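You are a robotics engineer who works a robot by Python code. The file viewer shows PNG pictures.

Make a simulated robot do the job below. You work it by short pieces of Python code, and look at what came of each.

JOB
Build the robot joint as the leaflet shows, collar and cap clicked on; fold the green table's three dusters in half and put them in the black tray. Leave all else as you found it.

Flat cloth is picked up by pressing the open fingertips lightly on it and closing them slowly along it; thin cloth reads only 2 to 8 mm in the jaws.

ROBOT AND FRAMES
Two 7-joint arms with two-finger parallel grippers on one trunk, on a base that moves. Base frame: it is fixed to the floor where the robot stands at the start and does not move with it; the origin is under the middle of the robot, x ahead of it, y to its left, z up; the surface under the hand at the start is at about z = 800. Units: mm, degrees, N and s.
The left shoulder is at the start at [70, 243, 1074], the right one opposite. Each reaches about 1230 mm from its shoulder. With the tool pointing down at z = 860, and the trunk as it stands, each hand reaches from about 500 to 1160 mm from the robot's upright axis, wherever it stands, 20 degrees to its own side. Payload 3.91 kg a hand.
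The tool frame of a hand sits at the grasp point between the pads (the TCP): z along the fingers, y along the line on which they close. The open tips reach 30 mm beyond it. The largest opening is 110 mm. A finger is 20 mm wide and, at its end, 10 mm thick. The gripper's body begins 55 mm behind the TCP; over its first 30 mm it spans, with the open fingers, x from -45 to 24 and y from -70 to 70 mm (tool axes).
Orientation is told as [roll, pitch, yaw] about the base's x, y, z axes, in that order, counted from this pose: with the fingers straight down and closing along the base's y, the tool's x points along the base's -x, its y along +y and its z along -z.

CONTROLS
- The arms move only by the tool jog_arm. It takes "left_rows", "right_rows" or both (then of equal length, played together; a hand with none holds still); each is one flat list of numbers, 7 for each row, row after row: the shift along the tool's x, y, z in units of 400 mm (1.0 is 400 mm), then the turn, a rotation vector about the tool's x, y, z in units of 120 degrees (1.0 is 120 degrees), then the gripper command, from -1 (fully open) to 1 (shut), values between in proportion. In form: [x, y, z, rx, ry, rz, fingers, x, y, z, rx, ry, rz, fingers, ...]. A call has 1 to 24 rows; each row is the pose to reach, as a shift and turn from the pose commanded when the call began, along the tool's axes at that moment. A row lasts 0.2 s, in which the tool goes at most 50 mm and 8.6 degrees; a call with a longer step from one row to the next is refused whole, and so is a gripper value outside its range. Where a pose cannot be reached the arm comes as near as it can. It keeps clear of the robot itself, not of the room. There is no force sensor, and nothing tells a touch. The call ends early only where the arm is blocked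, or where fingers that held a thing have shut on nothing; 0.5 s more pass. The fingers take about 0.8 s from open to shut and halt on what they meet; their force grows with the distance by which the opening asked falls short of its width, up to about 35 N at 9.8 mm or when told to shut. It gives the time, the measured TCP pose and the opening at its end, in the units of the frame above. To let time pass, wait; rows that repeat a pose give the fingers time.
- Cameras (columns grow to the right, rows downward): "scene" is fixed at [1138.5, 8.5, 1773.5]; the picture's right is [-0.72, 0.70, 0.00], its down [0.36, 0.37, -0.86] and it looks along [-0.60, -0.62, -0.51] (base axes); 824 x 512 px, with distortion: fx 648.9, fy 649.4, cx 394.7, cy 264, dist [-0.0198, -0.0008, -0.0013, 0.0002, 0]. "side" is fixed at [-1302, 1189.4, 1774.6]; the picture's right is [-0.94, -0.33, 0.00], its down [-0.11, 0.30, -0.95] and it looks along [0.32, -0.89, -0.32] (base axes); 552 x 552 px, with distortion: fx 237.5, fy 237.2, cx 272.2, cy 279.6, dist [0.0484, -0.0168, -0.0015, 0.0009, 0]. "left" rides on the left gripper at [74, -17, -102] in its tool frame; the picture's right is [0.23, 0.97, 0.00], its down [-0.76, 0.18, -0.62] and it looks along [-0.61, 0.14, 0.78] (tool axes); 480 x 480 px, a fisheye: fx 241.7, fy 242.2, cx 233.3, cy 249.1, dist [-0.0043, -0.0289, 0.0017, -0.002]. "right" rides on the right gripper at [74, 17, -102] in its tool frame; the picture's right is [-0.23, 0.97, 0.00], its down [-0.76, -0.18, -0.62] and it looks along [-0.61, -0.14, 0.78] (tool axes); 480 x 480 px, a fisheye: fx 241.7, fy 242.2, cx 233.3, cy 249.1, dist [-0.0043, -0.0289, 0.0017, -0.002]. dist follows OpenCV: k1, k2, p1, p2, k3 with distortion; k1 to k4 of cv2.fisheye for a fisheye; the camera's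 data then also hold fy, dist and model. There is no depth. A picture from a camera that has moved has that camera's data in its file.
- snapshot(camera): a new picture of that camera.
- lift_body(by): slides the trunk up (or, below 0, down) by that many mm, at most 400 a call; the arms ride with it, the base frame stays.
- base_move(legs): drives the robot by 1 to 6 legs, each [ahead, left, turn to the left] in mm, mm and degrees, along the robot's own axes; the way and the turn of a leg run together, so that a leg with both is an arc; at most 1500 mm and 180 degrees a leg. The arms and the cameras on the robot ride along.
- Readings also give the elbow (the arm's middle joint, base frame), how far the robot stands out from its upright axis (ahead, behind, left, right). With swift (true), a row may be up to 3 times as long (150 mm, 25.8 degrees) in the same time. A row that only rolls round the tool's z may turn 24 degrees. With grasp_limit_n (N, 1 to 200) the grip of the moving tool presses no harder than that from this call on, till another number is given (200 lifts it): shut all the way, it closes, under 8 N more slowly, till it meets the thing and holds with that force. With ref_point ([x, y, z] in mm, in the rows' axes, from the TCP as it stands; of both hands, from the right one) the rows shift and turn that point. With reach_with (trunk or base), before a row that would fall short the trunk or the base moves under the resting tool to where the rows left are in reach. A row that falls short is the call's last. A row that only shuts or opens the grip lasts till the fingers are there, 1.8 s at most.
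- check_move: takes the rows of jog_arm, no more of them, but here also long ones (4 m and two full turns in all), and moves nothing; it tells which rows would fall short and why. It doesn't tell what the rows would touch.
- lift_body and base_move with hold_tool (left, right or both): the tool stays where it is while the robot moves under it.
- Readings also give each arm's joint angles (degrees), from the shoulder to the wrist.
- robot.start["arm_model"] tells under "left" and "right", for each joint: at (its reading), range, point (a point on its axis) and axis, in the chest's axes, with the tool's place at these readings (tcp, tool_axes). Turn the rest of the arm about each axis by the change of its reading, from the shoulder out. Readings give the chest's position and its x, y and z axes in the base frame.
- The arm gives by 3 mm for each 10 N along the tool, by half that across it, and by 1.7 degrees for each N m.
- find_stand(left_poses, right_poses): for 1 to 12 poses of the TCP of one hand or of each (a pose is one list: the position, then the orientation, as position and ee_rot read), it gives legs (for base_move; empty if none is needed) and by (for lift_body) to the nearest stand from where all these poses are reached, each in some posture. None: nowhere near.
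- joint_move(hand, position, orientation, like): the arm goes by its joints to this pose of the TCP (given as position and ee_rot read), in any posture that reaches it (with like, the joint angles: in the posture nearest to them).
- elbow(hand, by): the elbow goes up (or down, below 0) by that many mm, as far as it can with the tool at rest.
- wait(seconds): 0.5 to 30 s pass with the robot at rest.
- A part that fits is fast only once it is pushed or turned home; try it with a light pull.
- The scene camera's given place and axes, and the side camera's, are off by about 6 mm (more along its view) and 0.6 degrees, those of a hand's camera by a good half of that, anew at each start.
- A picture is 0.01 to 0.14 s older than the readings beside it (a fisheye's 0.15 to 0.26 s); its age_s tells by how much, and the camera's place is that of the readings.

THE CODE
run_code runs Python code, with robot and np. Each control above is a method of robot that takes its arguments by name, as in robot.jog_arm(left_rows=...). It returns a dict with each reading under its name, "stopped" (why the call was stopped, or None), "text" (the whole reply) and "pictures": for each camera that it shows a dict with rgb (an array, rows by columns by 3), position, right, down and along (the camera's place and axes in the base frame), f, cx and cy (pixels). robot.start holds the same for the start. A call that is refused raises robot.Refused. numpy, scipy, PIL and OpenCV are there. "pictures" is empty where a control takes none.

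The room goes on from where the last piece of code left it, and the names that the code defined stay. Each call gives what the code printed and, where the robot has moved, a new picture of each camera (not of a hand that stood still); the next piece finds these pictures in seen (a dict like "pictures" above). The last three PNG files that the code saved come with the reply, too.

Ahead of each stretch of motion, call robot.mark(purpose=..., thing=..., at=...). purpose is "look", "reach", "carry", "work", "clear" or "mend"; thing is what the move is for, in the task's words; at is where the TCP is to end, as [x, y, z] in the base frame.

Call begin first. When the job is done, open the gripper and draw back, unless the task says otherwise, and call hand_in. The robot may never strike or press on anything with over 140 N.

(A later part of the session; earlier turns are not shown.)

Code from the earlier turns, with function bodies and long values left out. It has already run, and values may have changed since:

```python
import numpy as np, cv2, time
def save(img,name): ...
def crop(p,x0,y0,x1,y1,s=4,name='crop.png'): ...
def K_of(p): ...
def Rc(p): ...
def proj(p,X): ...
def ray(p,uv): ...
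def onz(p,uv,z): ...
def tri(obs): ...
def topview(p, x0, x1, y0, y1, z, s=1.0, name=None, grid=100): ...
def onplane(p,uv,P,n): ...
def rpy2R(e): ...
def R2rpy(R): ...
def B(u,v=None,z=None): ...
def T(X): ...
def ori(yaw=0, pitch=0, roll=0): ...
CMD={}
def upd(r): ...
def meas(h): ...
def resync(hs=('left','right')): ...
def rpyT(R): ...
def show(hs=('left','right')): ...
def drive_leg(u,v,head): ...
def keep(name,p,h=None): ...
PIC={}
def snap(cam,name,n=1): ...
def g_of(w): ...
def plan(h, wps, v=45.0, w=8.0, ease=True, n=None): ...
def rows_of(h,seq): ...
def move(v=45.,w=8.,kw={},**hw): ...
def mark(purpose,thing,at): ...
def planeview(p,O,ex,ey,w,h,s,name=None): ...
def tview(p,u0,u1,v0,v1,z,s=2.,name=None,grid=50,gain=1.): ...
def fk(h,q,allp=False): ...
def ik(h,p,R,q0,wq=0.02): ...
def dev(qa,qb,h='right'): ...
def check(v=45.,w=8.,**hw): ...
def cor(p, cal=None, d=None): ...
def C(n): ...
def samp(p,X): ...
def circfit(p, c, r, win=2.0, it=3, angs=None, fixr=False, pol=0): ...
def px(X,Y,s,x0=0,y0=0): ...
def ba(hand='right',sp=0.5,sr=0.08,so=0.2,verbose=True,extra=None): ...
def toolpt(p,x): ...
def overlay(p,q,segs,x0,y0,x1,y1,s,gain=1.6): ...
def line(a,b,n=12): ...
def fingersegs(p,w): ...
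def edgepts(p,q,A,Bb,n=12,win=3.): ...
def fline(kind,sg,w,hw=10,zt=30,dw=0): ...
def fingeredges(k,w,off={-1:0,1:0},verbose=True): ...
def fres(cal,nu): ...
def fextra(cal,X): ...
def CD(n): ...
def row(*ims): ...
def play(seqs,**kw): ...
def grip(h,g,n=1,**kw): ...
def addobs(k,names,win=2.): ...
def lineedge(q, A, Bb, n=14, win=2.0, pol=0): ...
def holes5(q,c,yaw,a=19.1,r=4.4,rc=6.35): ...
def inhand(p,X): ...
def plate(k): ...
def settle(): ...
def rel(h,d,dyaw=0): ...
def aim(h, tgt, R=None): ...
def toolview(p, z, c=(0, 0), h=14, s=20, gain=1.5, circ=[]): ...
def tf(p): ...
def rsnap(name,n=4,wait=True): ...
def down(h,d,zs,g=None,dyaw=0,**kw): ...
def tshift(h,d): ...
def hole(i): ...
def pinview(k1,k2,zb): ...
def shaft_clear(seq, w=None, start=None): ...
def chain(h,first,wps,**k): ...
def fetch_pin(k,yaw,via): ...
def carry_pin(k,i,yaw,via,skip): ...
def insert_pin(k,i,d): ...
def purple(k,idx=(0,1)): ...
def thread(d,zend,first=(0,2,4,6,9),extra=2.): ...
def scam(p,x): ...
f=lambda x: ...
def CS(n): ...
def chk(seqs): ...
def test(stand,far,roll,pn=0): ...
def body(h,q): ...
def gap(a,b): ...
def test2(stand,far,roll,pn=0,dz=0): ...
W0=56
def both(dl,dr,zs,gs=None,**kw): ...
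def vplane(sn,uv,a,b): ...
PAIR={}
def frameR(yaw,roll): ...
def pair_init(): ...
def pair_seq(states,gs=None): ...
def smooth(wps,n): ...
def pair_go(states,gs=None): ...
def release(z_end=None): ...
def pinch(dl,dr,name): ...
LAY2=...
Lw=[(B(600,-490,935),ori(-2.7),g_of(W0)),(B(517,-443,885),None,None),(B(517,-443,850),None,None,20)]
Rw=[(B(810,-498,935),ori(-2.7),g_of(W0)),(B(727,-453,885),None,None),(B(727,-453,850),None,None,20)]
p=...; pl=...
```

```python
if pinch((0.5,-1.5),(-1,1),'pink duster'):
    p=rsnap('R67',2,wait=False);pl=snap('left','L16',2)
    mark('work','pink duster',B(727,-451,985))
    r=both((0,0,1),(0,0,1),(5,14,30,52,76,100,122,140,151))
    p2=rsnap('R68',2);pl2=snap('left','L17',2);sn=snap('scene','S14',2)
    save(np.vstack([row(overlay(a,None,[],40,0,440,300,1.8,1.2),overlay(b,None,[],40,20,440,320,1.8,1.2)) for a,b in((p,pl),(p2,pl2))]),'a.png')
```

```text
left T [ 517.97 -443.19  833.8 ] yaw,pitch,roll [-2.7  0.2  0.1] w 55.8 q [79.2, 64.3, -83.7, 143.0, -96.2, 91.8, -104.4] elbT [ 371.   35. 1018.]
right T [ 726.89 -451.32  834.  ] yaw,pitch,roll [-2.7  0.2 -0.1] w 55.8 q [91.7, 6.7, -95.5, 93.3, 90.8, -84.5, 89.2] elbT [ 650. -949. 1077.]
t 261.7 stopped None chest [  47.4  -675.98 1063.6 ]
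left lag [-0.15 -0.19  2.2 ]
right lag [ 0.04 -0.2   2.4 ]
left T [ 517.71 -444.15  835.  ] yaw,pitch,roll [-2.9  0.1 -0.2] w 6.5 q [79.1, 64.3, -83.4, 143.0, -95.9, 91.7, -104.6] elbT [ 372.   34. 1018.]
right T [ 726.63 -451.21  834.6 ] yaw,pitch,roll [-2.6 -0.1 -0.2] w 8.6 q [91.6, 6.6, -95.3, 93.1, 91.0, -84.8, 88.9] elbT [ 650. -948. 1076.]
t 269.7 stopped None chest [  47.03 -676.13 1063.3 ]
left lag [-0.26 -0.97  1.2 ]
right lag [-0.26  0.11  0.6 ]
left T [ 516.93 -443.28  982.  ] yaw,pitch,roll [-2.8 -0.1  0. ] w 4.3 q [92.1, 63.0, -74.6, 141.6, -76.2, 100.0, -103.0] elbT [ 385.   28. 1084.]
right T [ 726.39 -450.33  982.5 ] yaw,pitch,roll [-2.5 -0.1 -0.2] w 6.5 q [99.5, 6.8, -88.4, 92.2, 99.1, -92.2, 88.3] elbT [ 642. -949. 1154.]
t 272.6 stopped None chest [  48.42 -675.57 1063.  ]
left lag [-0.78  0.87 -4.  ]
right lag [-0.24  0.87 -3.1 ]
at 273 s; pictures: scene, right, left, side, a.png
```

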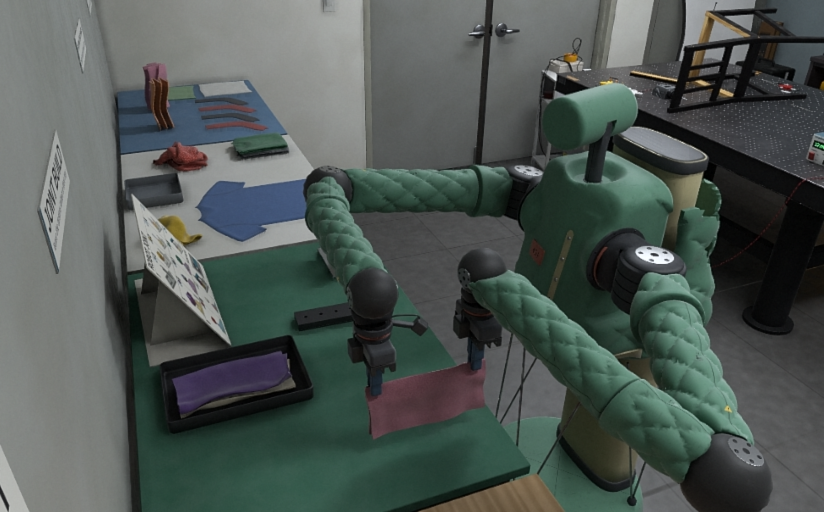

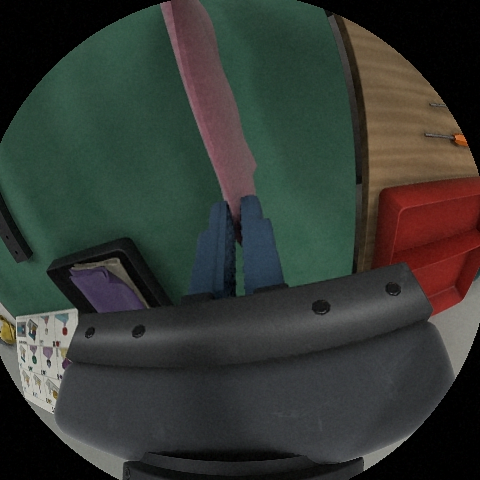

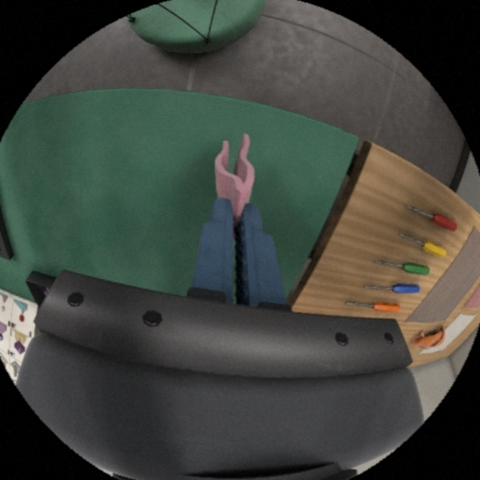

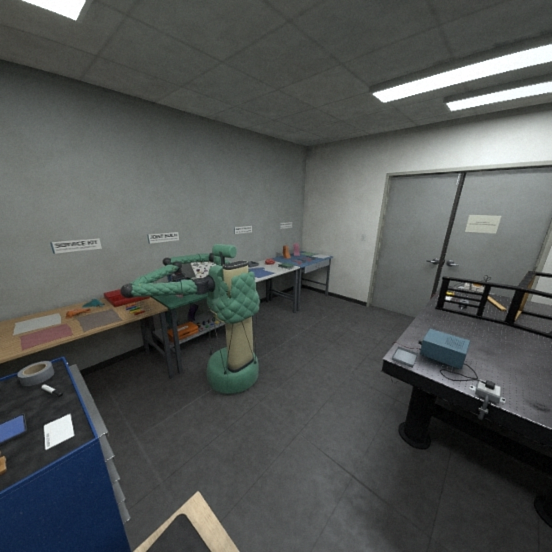

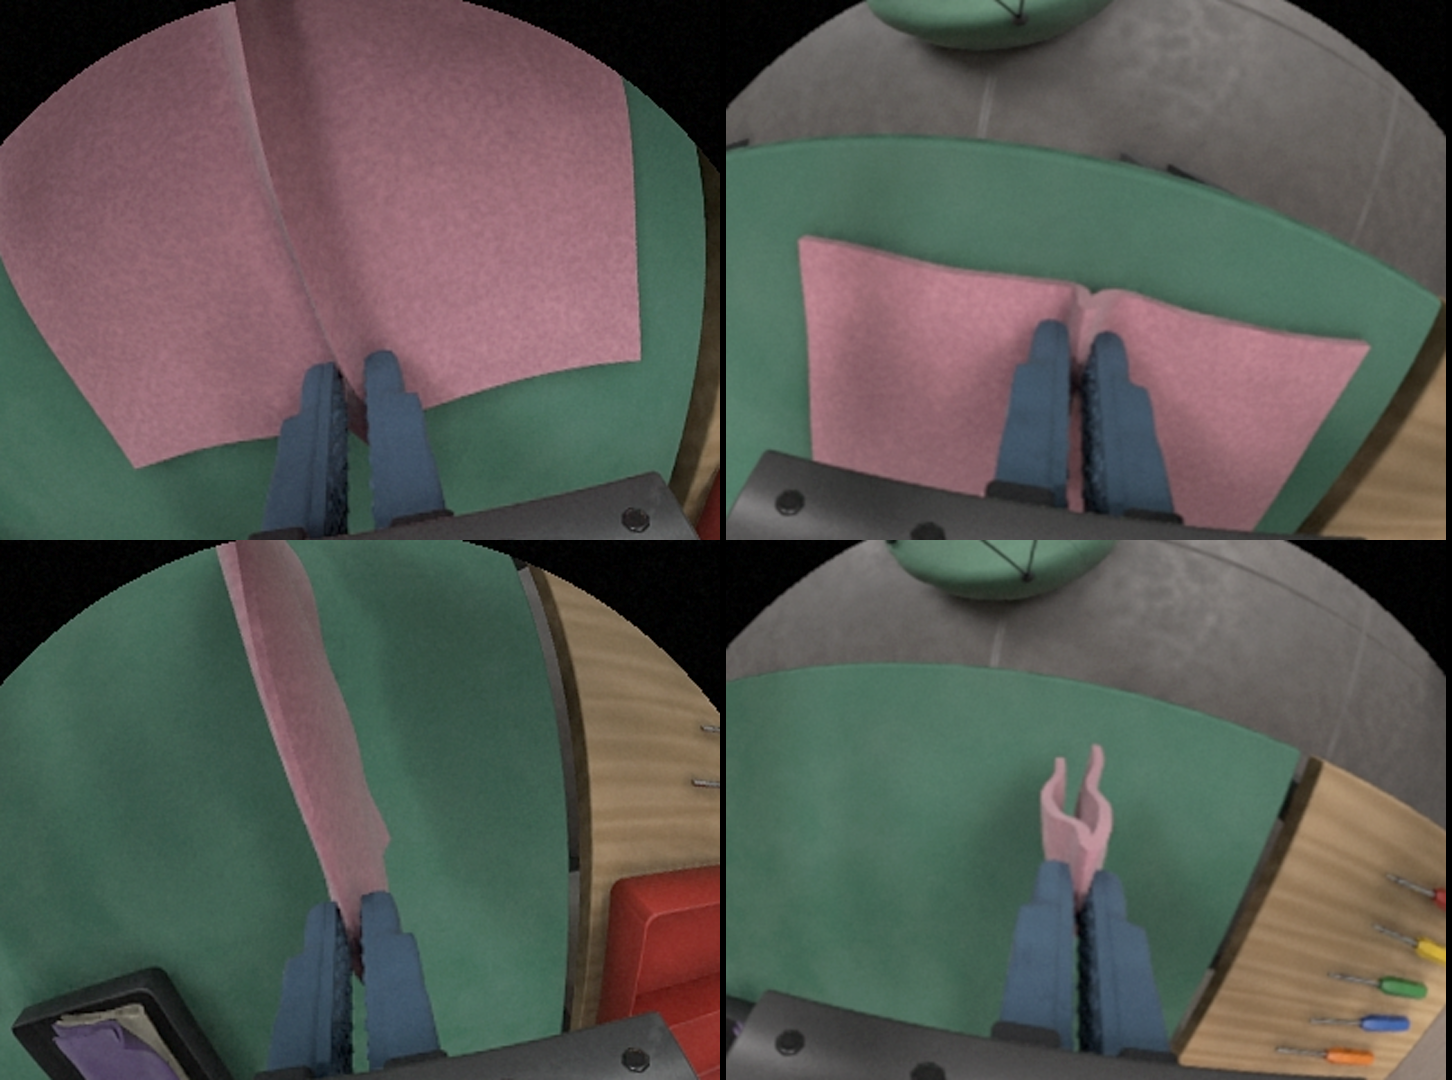

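```python
pair_init()
mark('carry','pink duster',B(1059,-676,866))
r=pair_go(smooth([(790,-590,978,-1.8,-8),(930,-755,974,-1,-24),(954,-805,947,-1,-30)],20))
p=rsnap('R69',2);pl=snap('left','L18',2);sn=snap('scene','S15',3)
crop(sn,130,260,370,450,4,'b.png')
save(row(overlay(PIC['L18'],None,[],220,120,420,260,4,1.4),overlay(PIC['R69'],None,[],230,110,430,250,4,1.6)),'a.png')
```

```text
pair [ 621.75 -448.25  953.35   -2.06    0.  ] 208.64349977892908
left T [ 849.13 -787.44  971.6 ] yaw,pitch,roll [ -1.5   0.5 -30. ] w 4.3 q [84.1, 22.9, -73.0, 92.1, -84.1, 76.9, -113.9] elbT [ 619. -260. 1022.]
right T [1058.96 -790.04  973.5 ] yaw,pitch,roll [ -1.7   0.5 -30. ] w 6.5 q [101.9, 10.4, -105.4, 51.7, 83.5, -105.7, 38.6] elbT [ 638. -984. 1165.]
t 277.9 stopped None chest [  51.8  -679.18 1063.1 ]
at 280 s; pictures: scene, right, left, side, b.png, a.png
```

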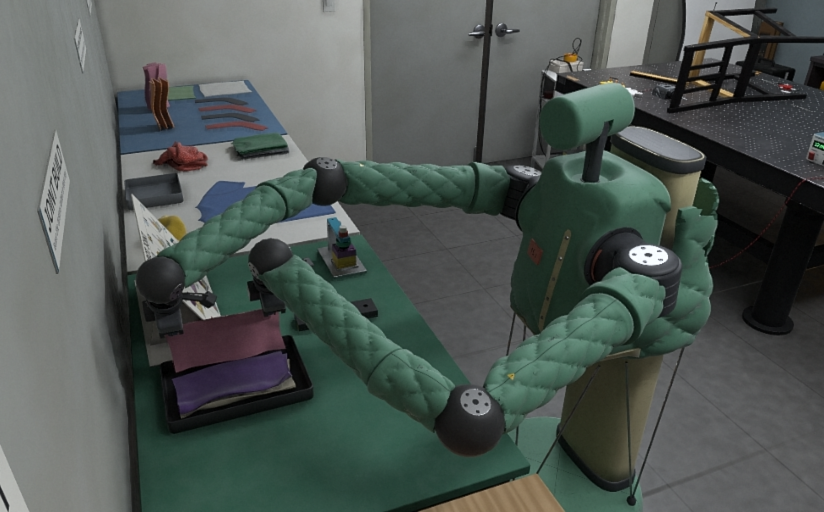

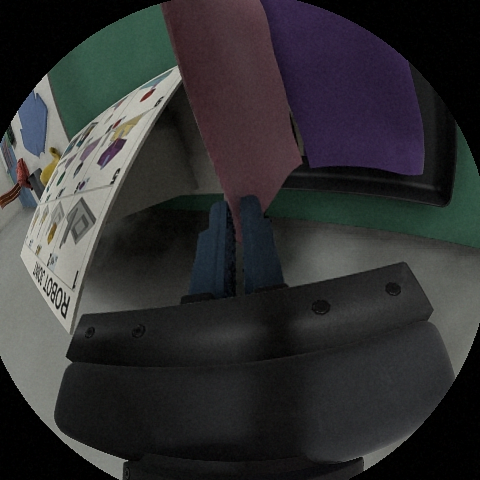

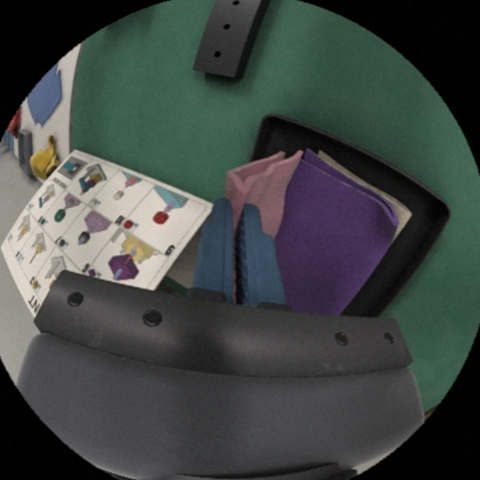

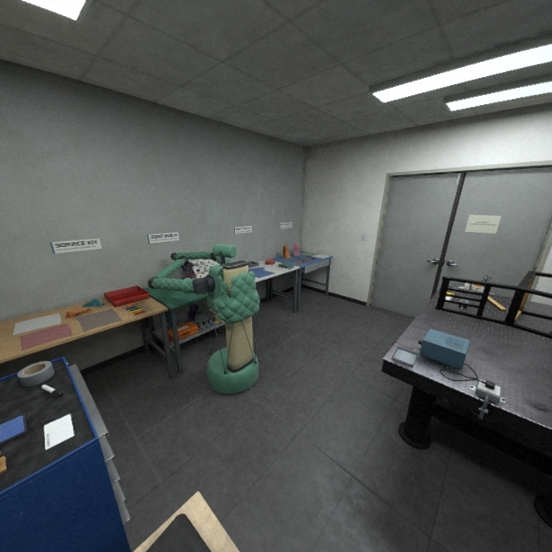

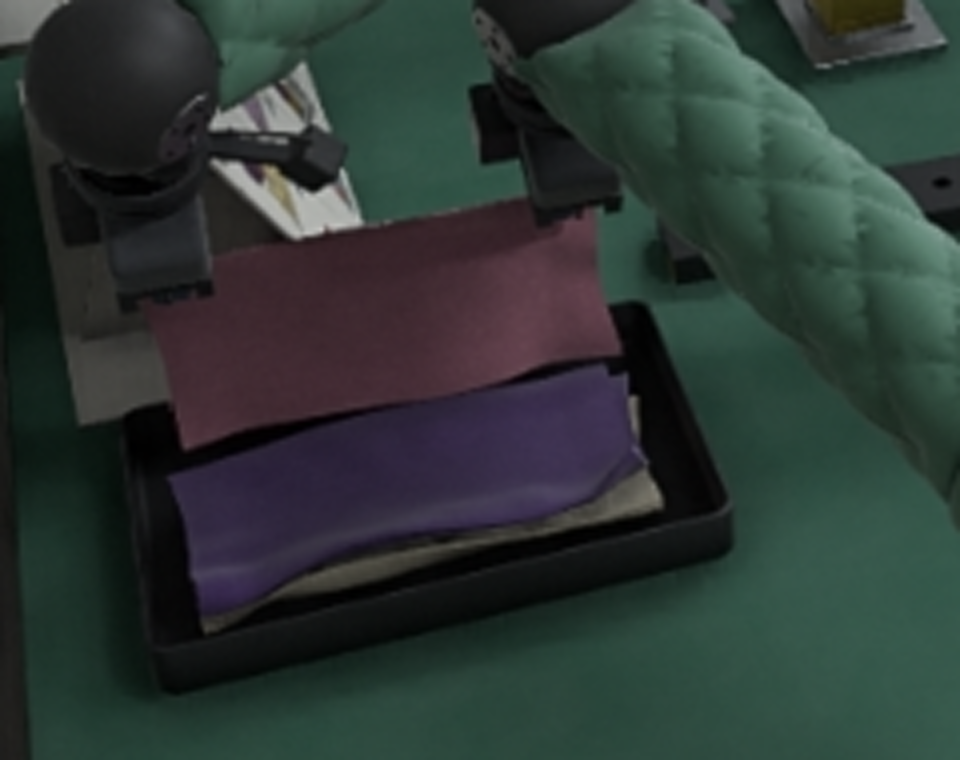

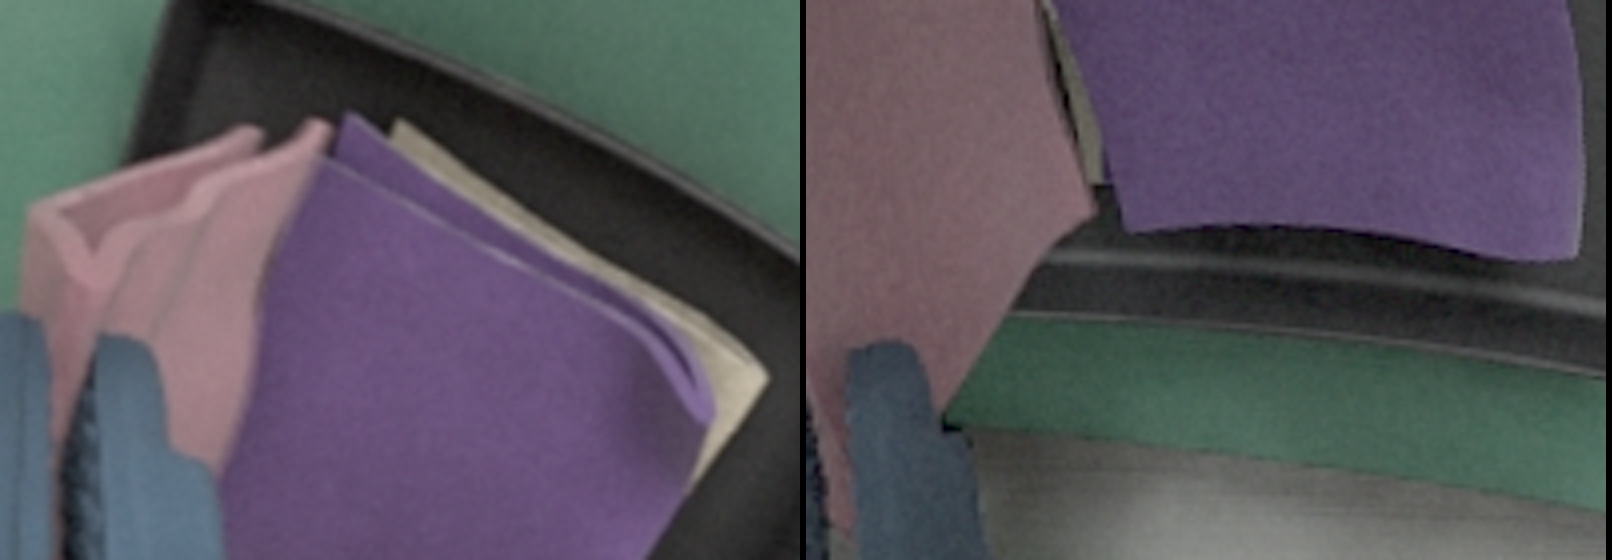

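```python
sn=CS('S15');sp=lambda x,y:px(x,y,4,130,260);lp=lambda x,y:px(x,y,4,220,120);rp=lambda x,y:px(x-806,y,4,230,110)
for n,o in dict(pinknear=[(C('L18'),lp(325,123)),(sn,sp(622,354))],pinkfar=[(C('R69'),rp(1097,214)),(sn,sp(185,449))],purpfar=[(C('R69'),rp(1127,233)),(sn,sp(167,477))],purpnear=[(C('L18'),lp(315,153)),(sn,sp(605,365))],ear=[(C('L18'),lp(708,420)),(sn,sp(638,450))],foldfar=[(C('R69'),rp(1578,255)),(sn,sp(204,615))]).items():
    X,e=tri(o);print(n,T(X),e)
```

```text
pinknear [ 820.7  -798.48  831.09] [1.27, 1.27]
pinkfar [1071.52 -795.37  840.38] [0.52, 0.52]
purpfar [1083.45 -793.4   825.23] [1.13, 1.13]
purpnear [ 830.78 -800.12  824.52] [1.66, 1.66]
ear [ 839.66 -685.9   851.02] [0.62, 0.62]
foldfar [1079.18 -675.08  823.9 ] [0.27, 0.27]
at 280 s; pictures: none, as the robot has not moved
```

```python
LAY3=[(-800,944),(-796,938),(-791,933),(-782,927),(-770,918),(-757,907),(-743,895),(-729,882),(-716,870),(-704,859),(-694,850),(-688,845),(-685,843)]
mark('carry','pink duster',B(1061,-670,869))
r=pair_go([(956.5,v,z,-1,-30) for v,z in LAY3])
p=rsnap('R70',2);pl=snap('left','L19',2)
save(row(overlay(p,None,[],20,0,380,300,2.2,1.5),overlay(pl,None,[],60,60,380,320,2.4,1.4)),'a.png')
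```

```text
left T [ 852.   -667.26  868.1 ] yaw,pitch,roll [ -1.6   0.4 -30.2] w 4.3 q [76.3, 34.0, -73.5, 97.0, -85.6, 73.7, -122.3] elbT [ 566. -163.  964.]
right T [1061.35 -669.73  868.9 ] yaw,pitch,roll [ -1.4   0.4 -30.2] w 6.5 q [94.3, -1.6, -105.4, 40.0, 81.5, -102.6, 40.7] elbT [ 648. -870. 1095.]
t 282.7 stopped None chest [  51.65 -677.19 1063.5 ]
at 283 s; pictures: scene, right, left, side, a.png
```

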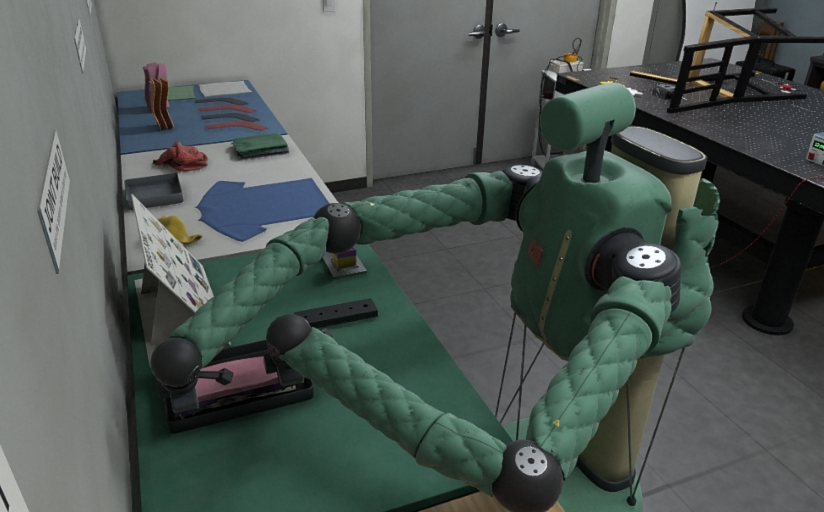

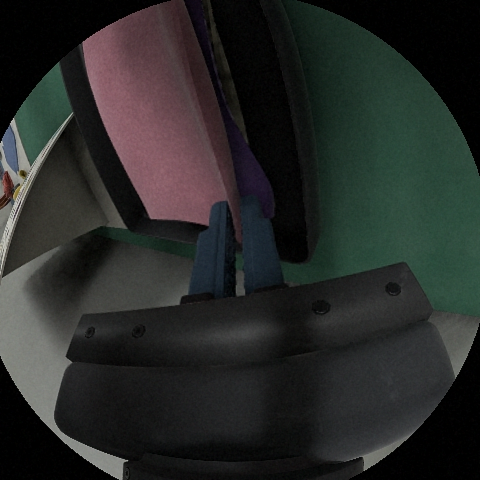

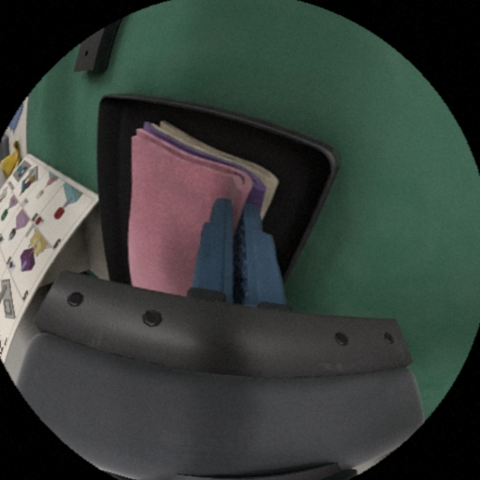

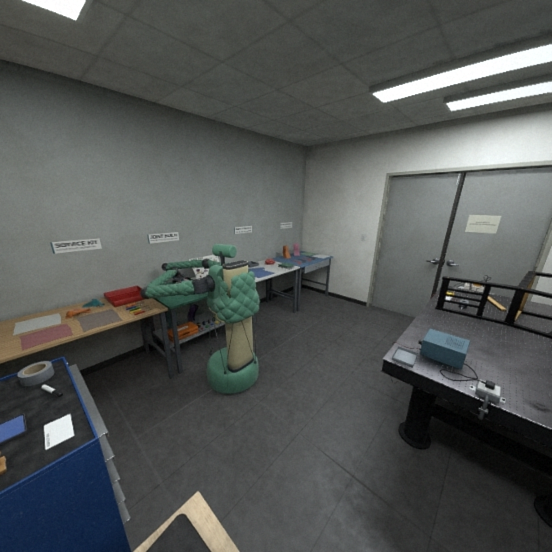

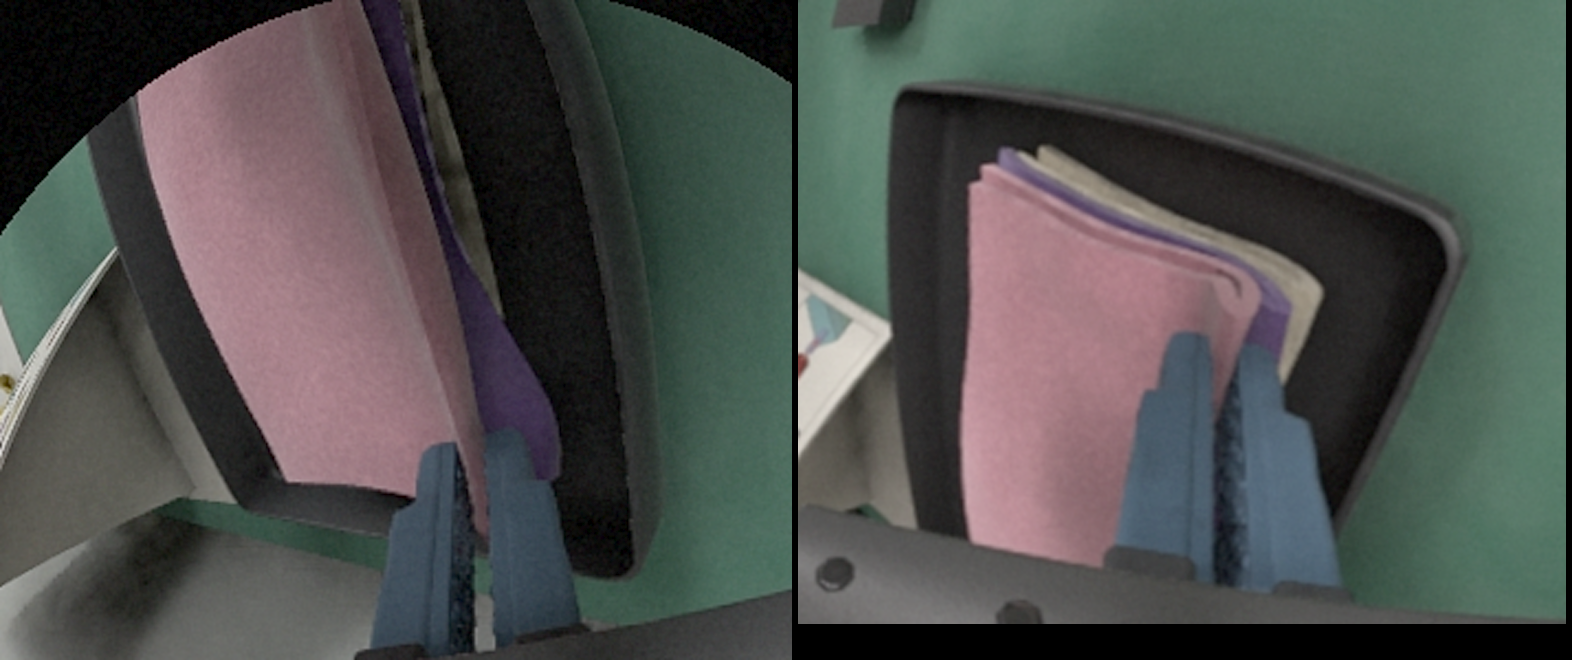

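```python
u,v,z,y,r_=PAIR['now']
st=[(u,v+.5,z+1,y,r_),(u,v+3,z+3,y,r_),(u,v+10,z+5,y,r_),(u,v+20,z+8,y,r_),(u,v+31,z+17,y,r_),(u,v+42,z+38,y,r_+5),(u,v+50,z+64,y,r_+12),(u,v+54,z+84,y,r_+18),(u,v+55,z+90,y,r_+20)]
mark('clear','pink duster',B(1061,-625,962))
r=pair_go(st,[g_of(w) for w in (17,24,26,26,26,30,40,50,56)])
p=rsnap('R71',3);pl=snap('left','L20',3);sn=snap('scene','S16',3)
save(row(tview(C('R71'),780,1120,-880,-620,832,2.6,gain=1.6),tview(C('L20'),780,1120,-880,-620,832,2.6,gain=1.4)),'a.png')
save(overlay(pl,None,[],70,80,290,300,5,1.4),'b.png')
```

```text
left T [ 851.8  -621.06  961.4 ] yaw,pitch,roll [ -1.5   0.2 -10.1] w 56.2 q [89.0, 33.1, -78.2, 96.0, -85.6, 92.1, -118.3] elbT [ 581. -171. 1061.]
right T [1061.26 -623.81  962.2 ] yaw,pitch,roll [ -1.3   0.2 -10. ] w 56.2 q [98.0, 0.6, -95.3, 41.3, 91.2, -98.5, 41.3] elbT [ 645. -890. 1134.]
t 285.4 stopped None chest [  51.59 -677.32 1060.5 ]
at 286 s; pictures: scene, right, left, side, a.png, b.png
```

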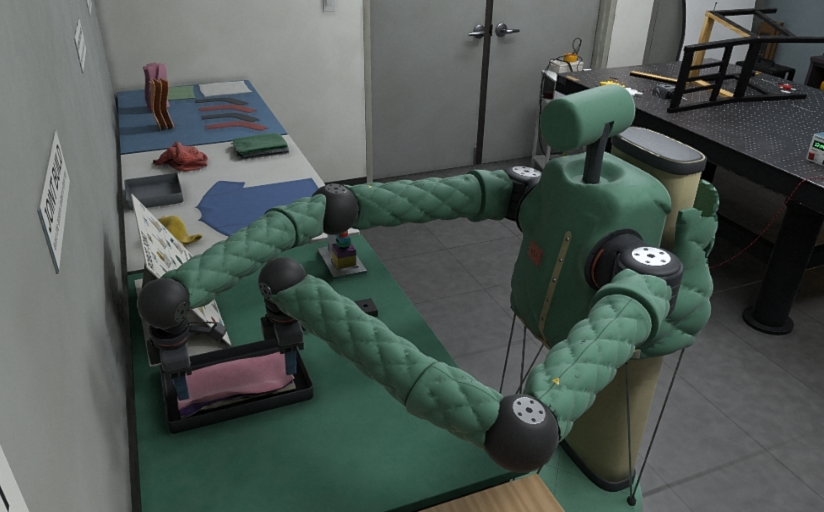

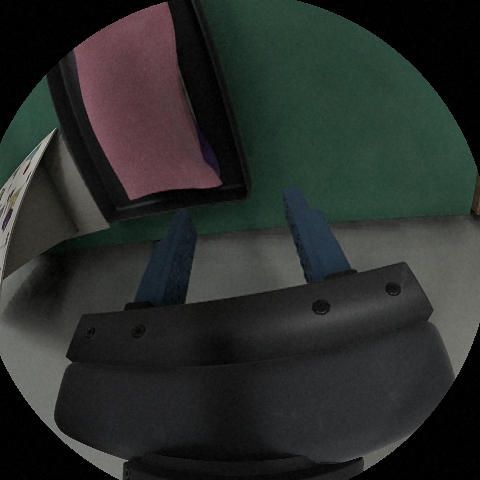

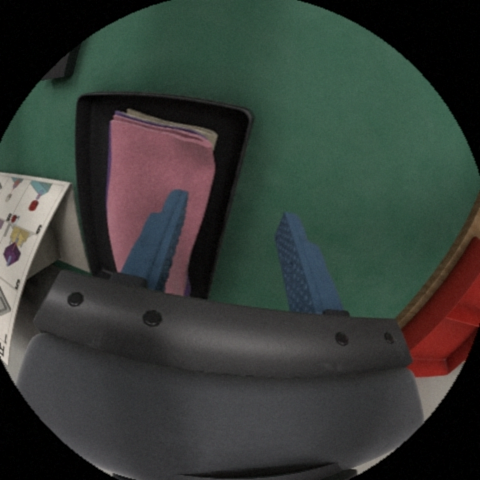

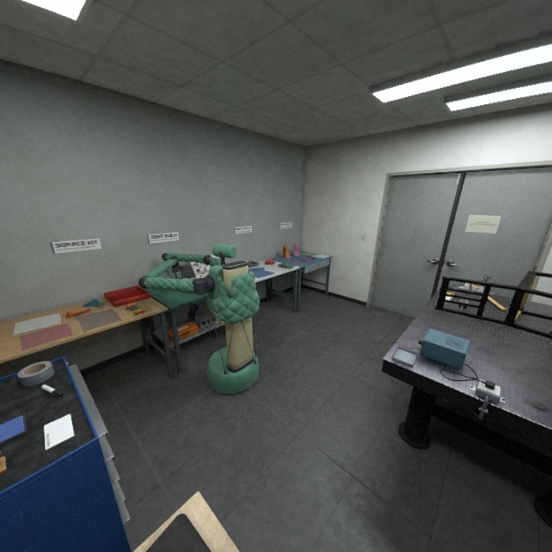

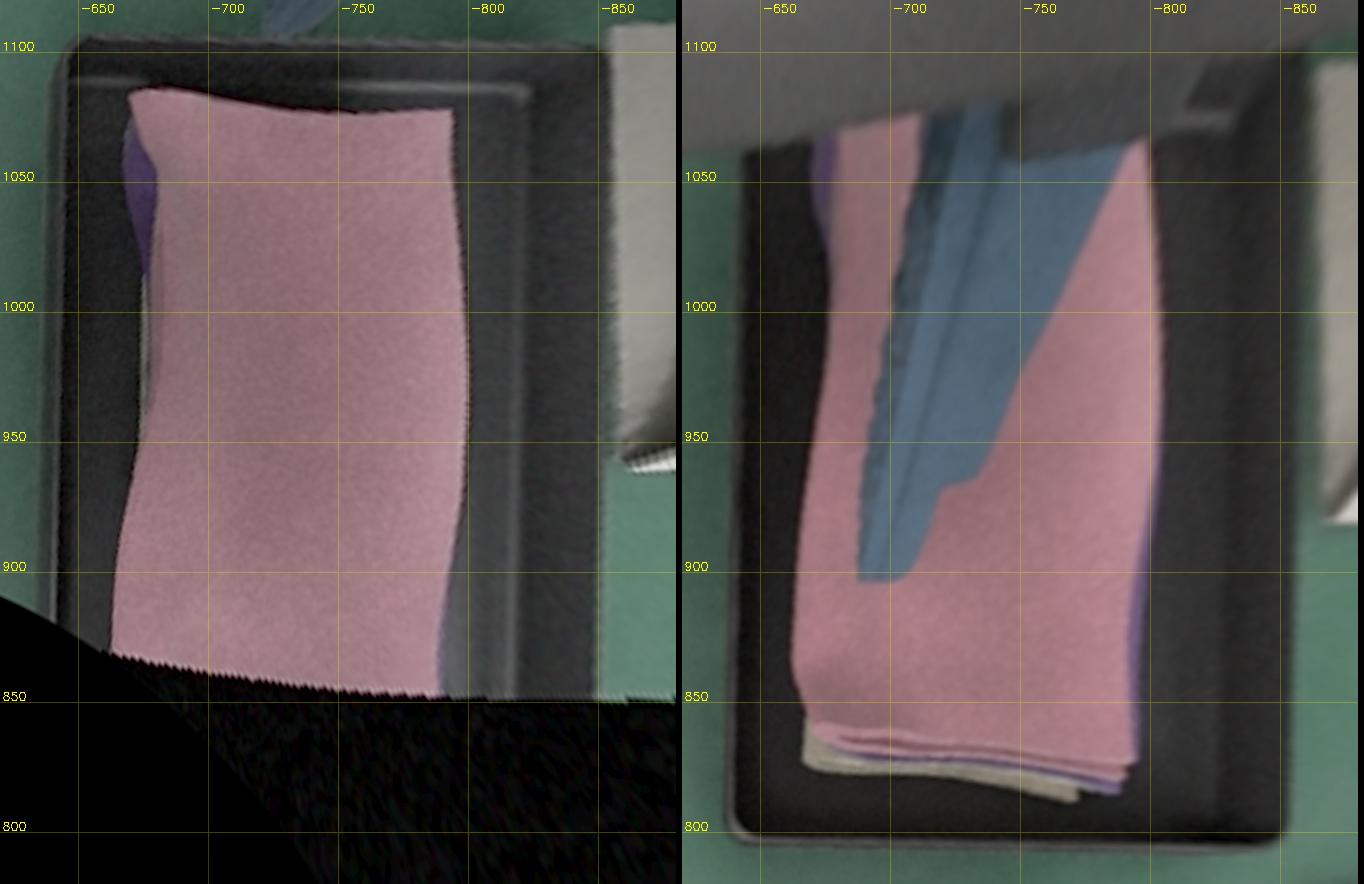

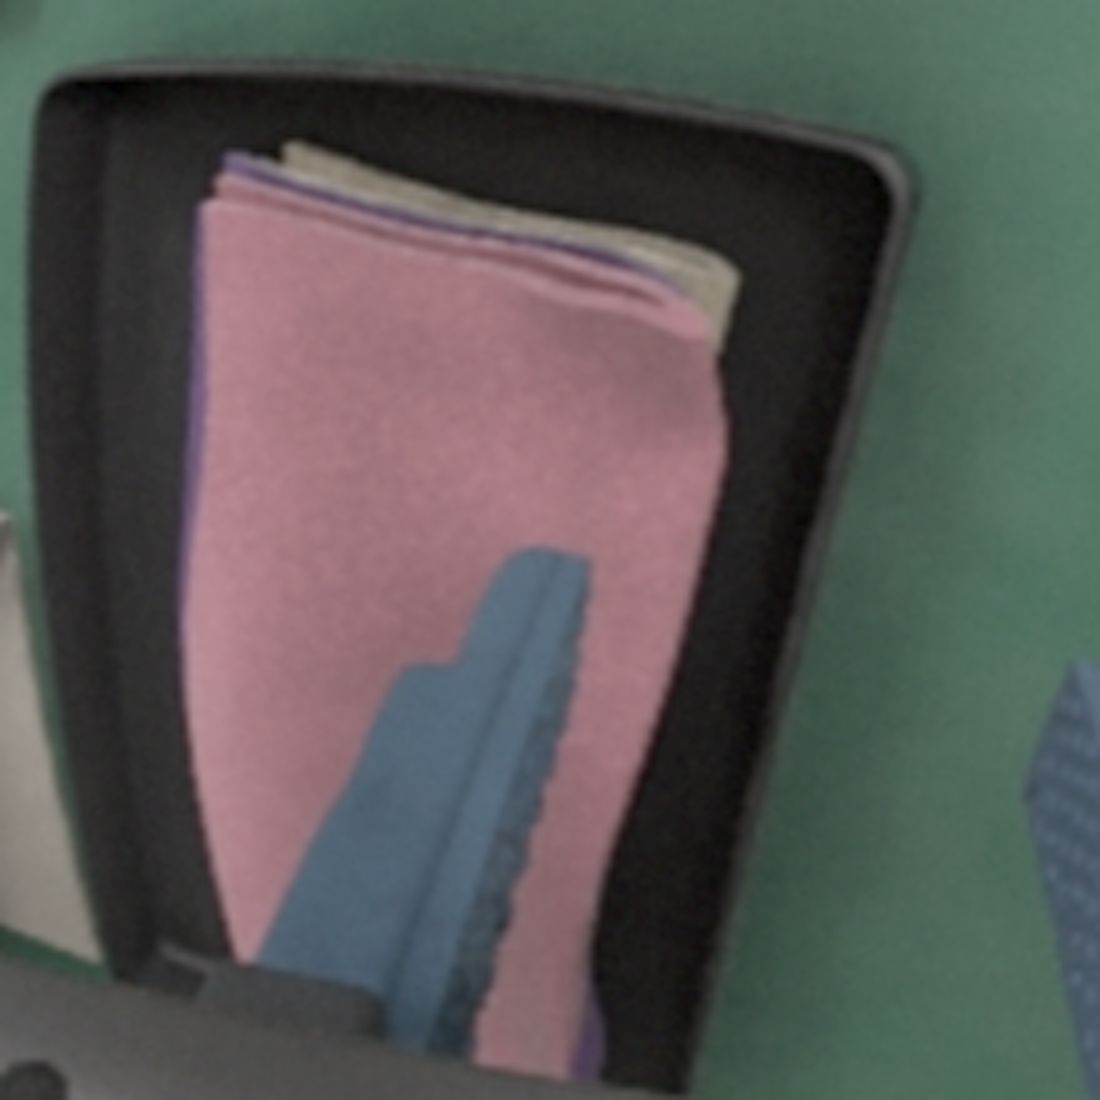

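```python
print(CMD)
L=[(B(640,-480,1030),ori(0),-1.)]
R_=[(B(800,-800,1040),ori(0),-1.)]
print(check(left=L,right=R_))
p=robot.snapshot(camera='scene')
from PIL import Image
Image.fromarray(p['pictures']['scene']['rgb']).save('a.png')
print(p['text'][:1500])
```

```text
{'left': (array([ 561.48, -894.11,  961.61]), array([[-0.92,  0.39, -0.07],
       [ 0.4 ,  0.9 , -0.16],
       [-0.  , -0.17, -0.98]])), 'right': (array([ 754.09, -974.31,  963.48]), array([[-0.92,  0.39, -0.07],
       [ 0.4 ,  0.9 , -0.16],
       [-0.  , -0.17, -0.98]]))}
True
taken
at 286 s; pictures: scene, side, a.png
```

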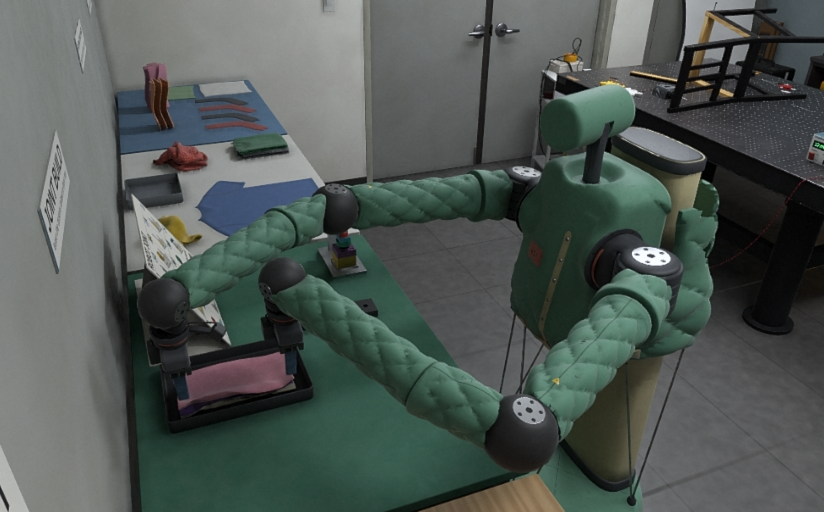

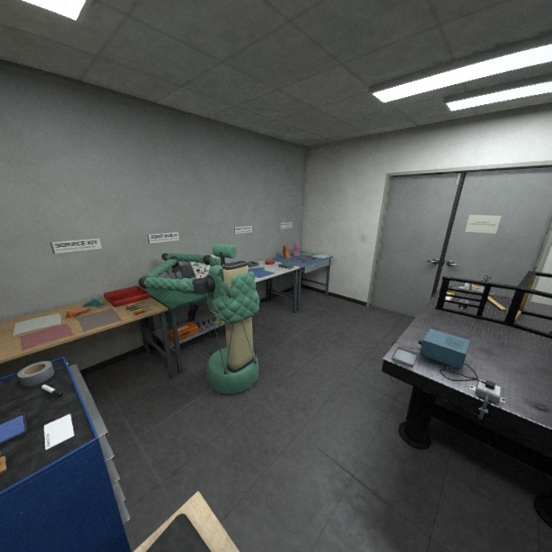

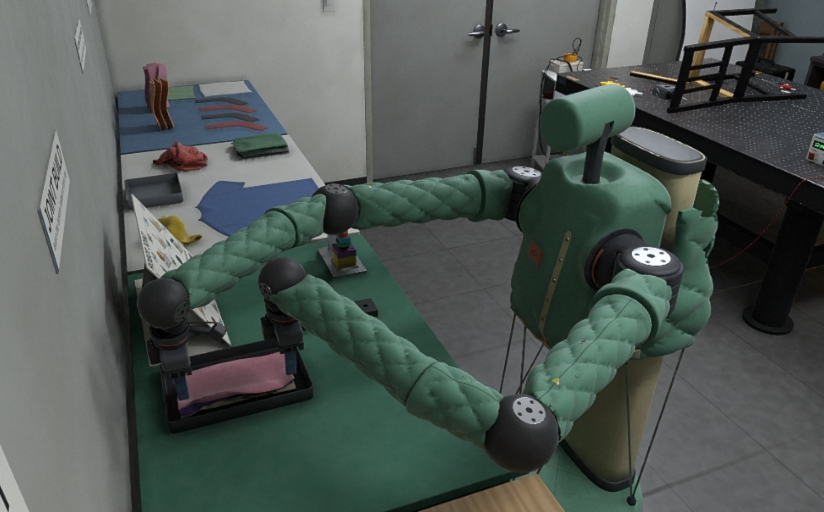

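```python
L=[(B(680,-500,1050),ori(0),-1.)]
R_=[(B(860,-740,1060),ori(0),-1.)]
if check(left=L,right=R_):
    mark('clear','dusters in the black tray',B(860,-740,1060))
    r=move(left=L,right=R_)
    print(r['stopped'],r['left_elbow'],r['right_elbow'],r['left_gripper_width'],r['right_gripper_width'])
```

```text
left T [ 679.47 -498.5  1049.8 ] yaw,pitch,roll [-0.  -0.  -0.2] w 110.2 q [97.8, 49.3, -77.5, 119.2, -76.8, 103.1, -108.1] elbT [ 484.  -51. 1123.]
right T [ 860.9  -738.85 1059.9 ] yaw,pitch,roll [-0.2 -0.  -0.1] w 109.4 q [102.8, 29.6, -87.2, 90.3, 100.8, -98.7, 62.0] elbT [  585. -1157.  1173.]
t 287.7 stopped None chest [  48.94 -678.49 1062.7 ]
None [431.0, -226.0, 1123.0] [116.0, -1291.0, 1173.0] 110.2 109.4
at 288 s; pictures: scene, right, left, side
```

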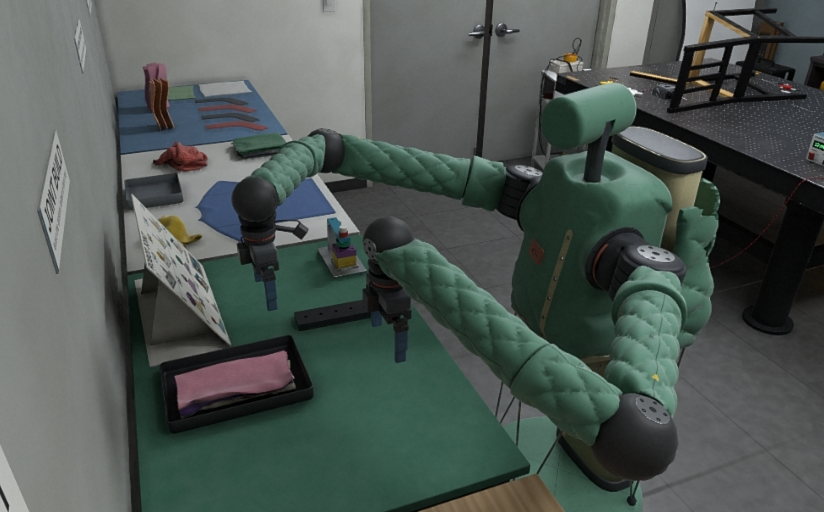

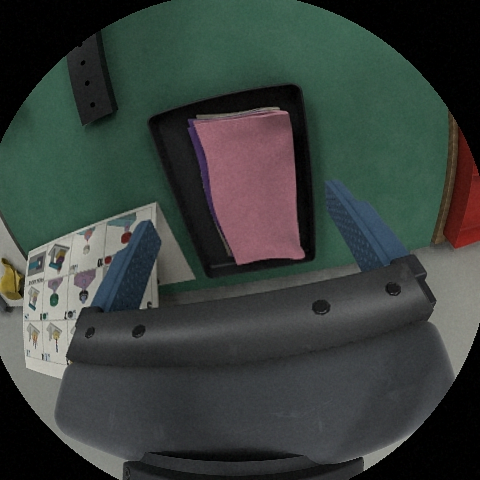

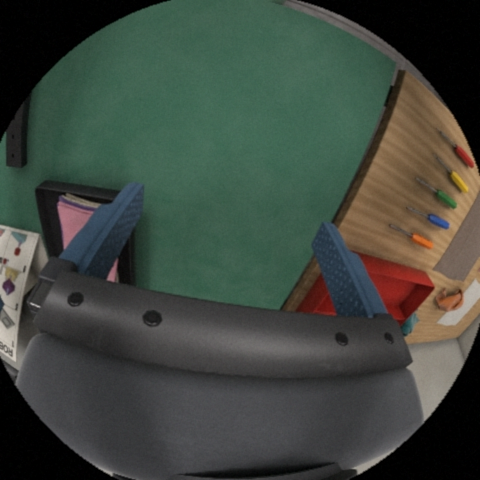

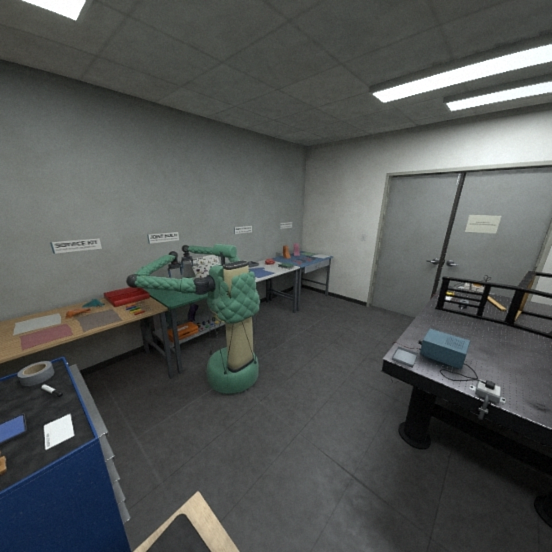

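```python
from PIL import Image
s=Image.fromarray(seen['scene']['rgb'])
s.crop((300,195,390,290)).resize((810,855),Image.LANCZOS).save('a.png')
s.crop((145,320,330,445)).resize((1110,750),Image.LANCZOS).save('b.png')
Image.fromarray(seen['right']['rgb']).crop((135,70,335,290)).resize((800,880),Image.LANCZOS).save('c.png')
```

```text
at 288 s; pictures: a.png, b.png, c.png
```

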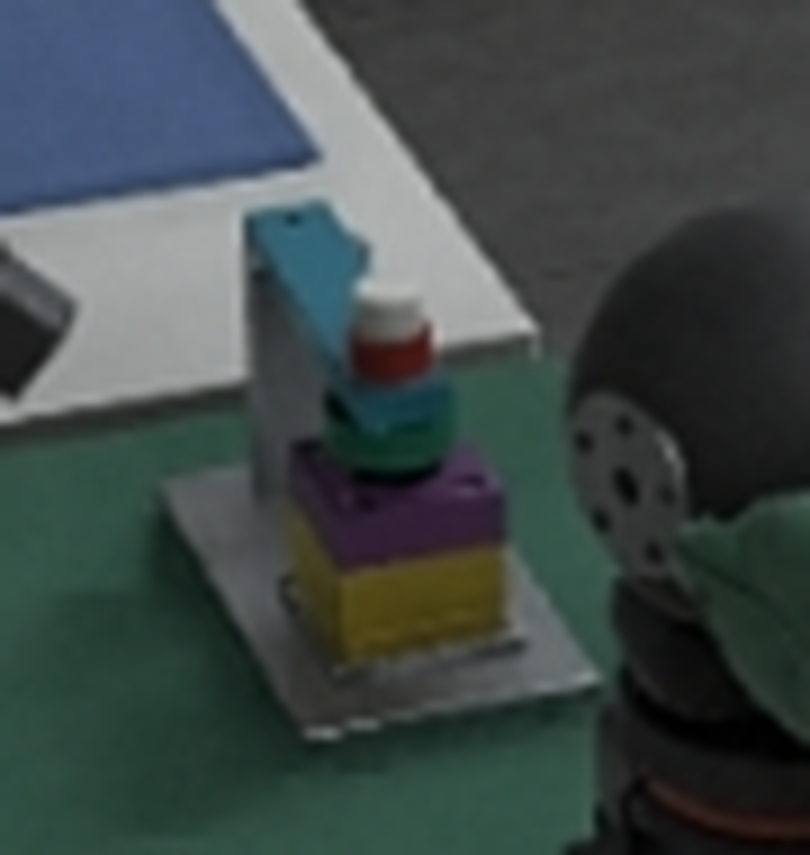

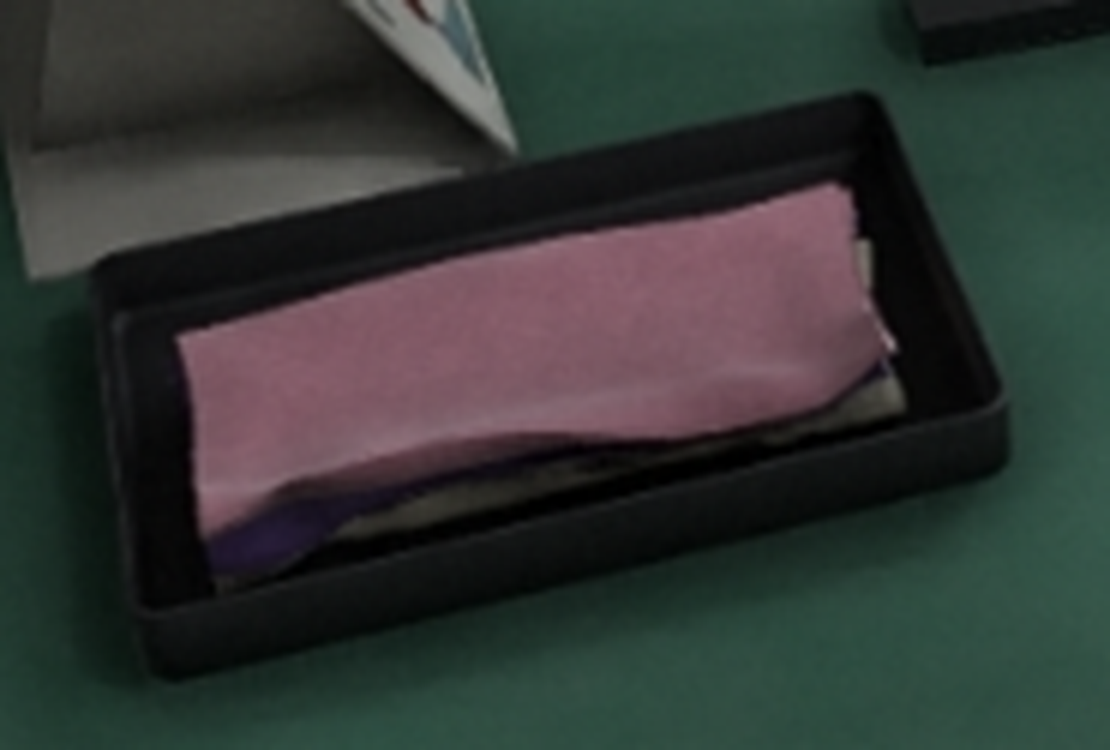

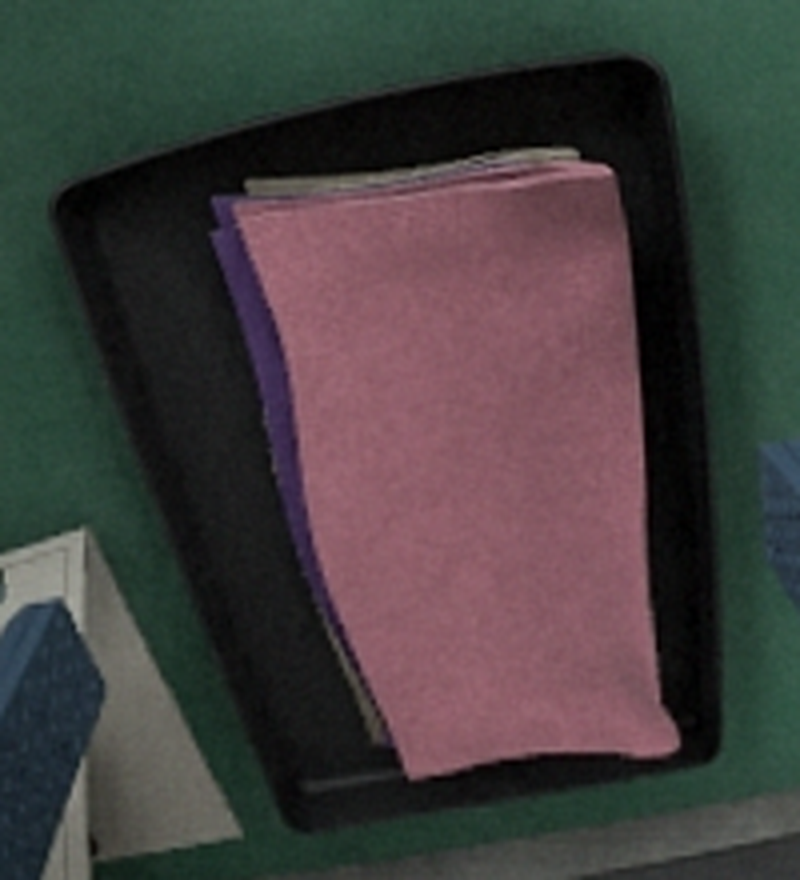

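Request:
hand_in()

```text
Handed in.
```

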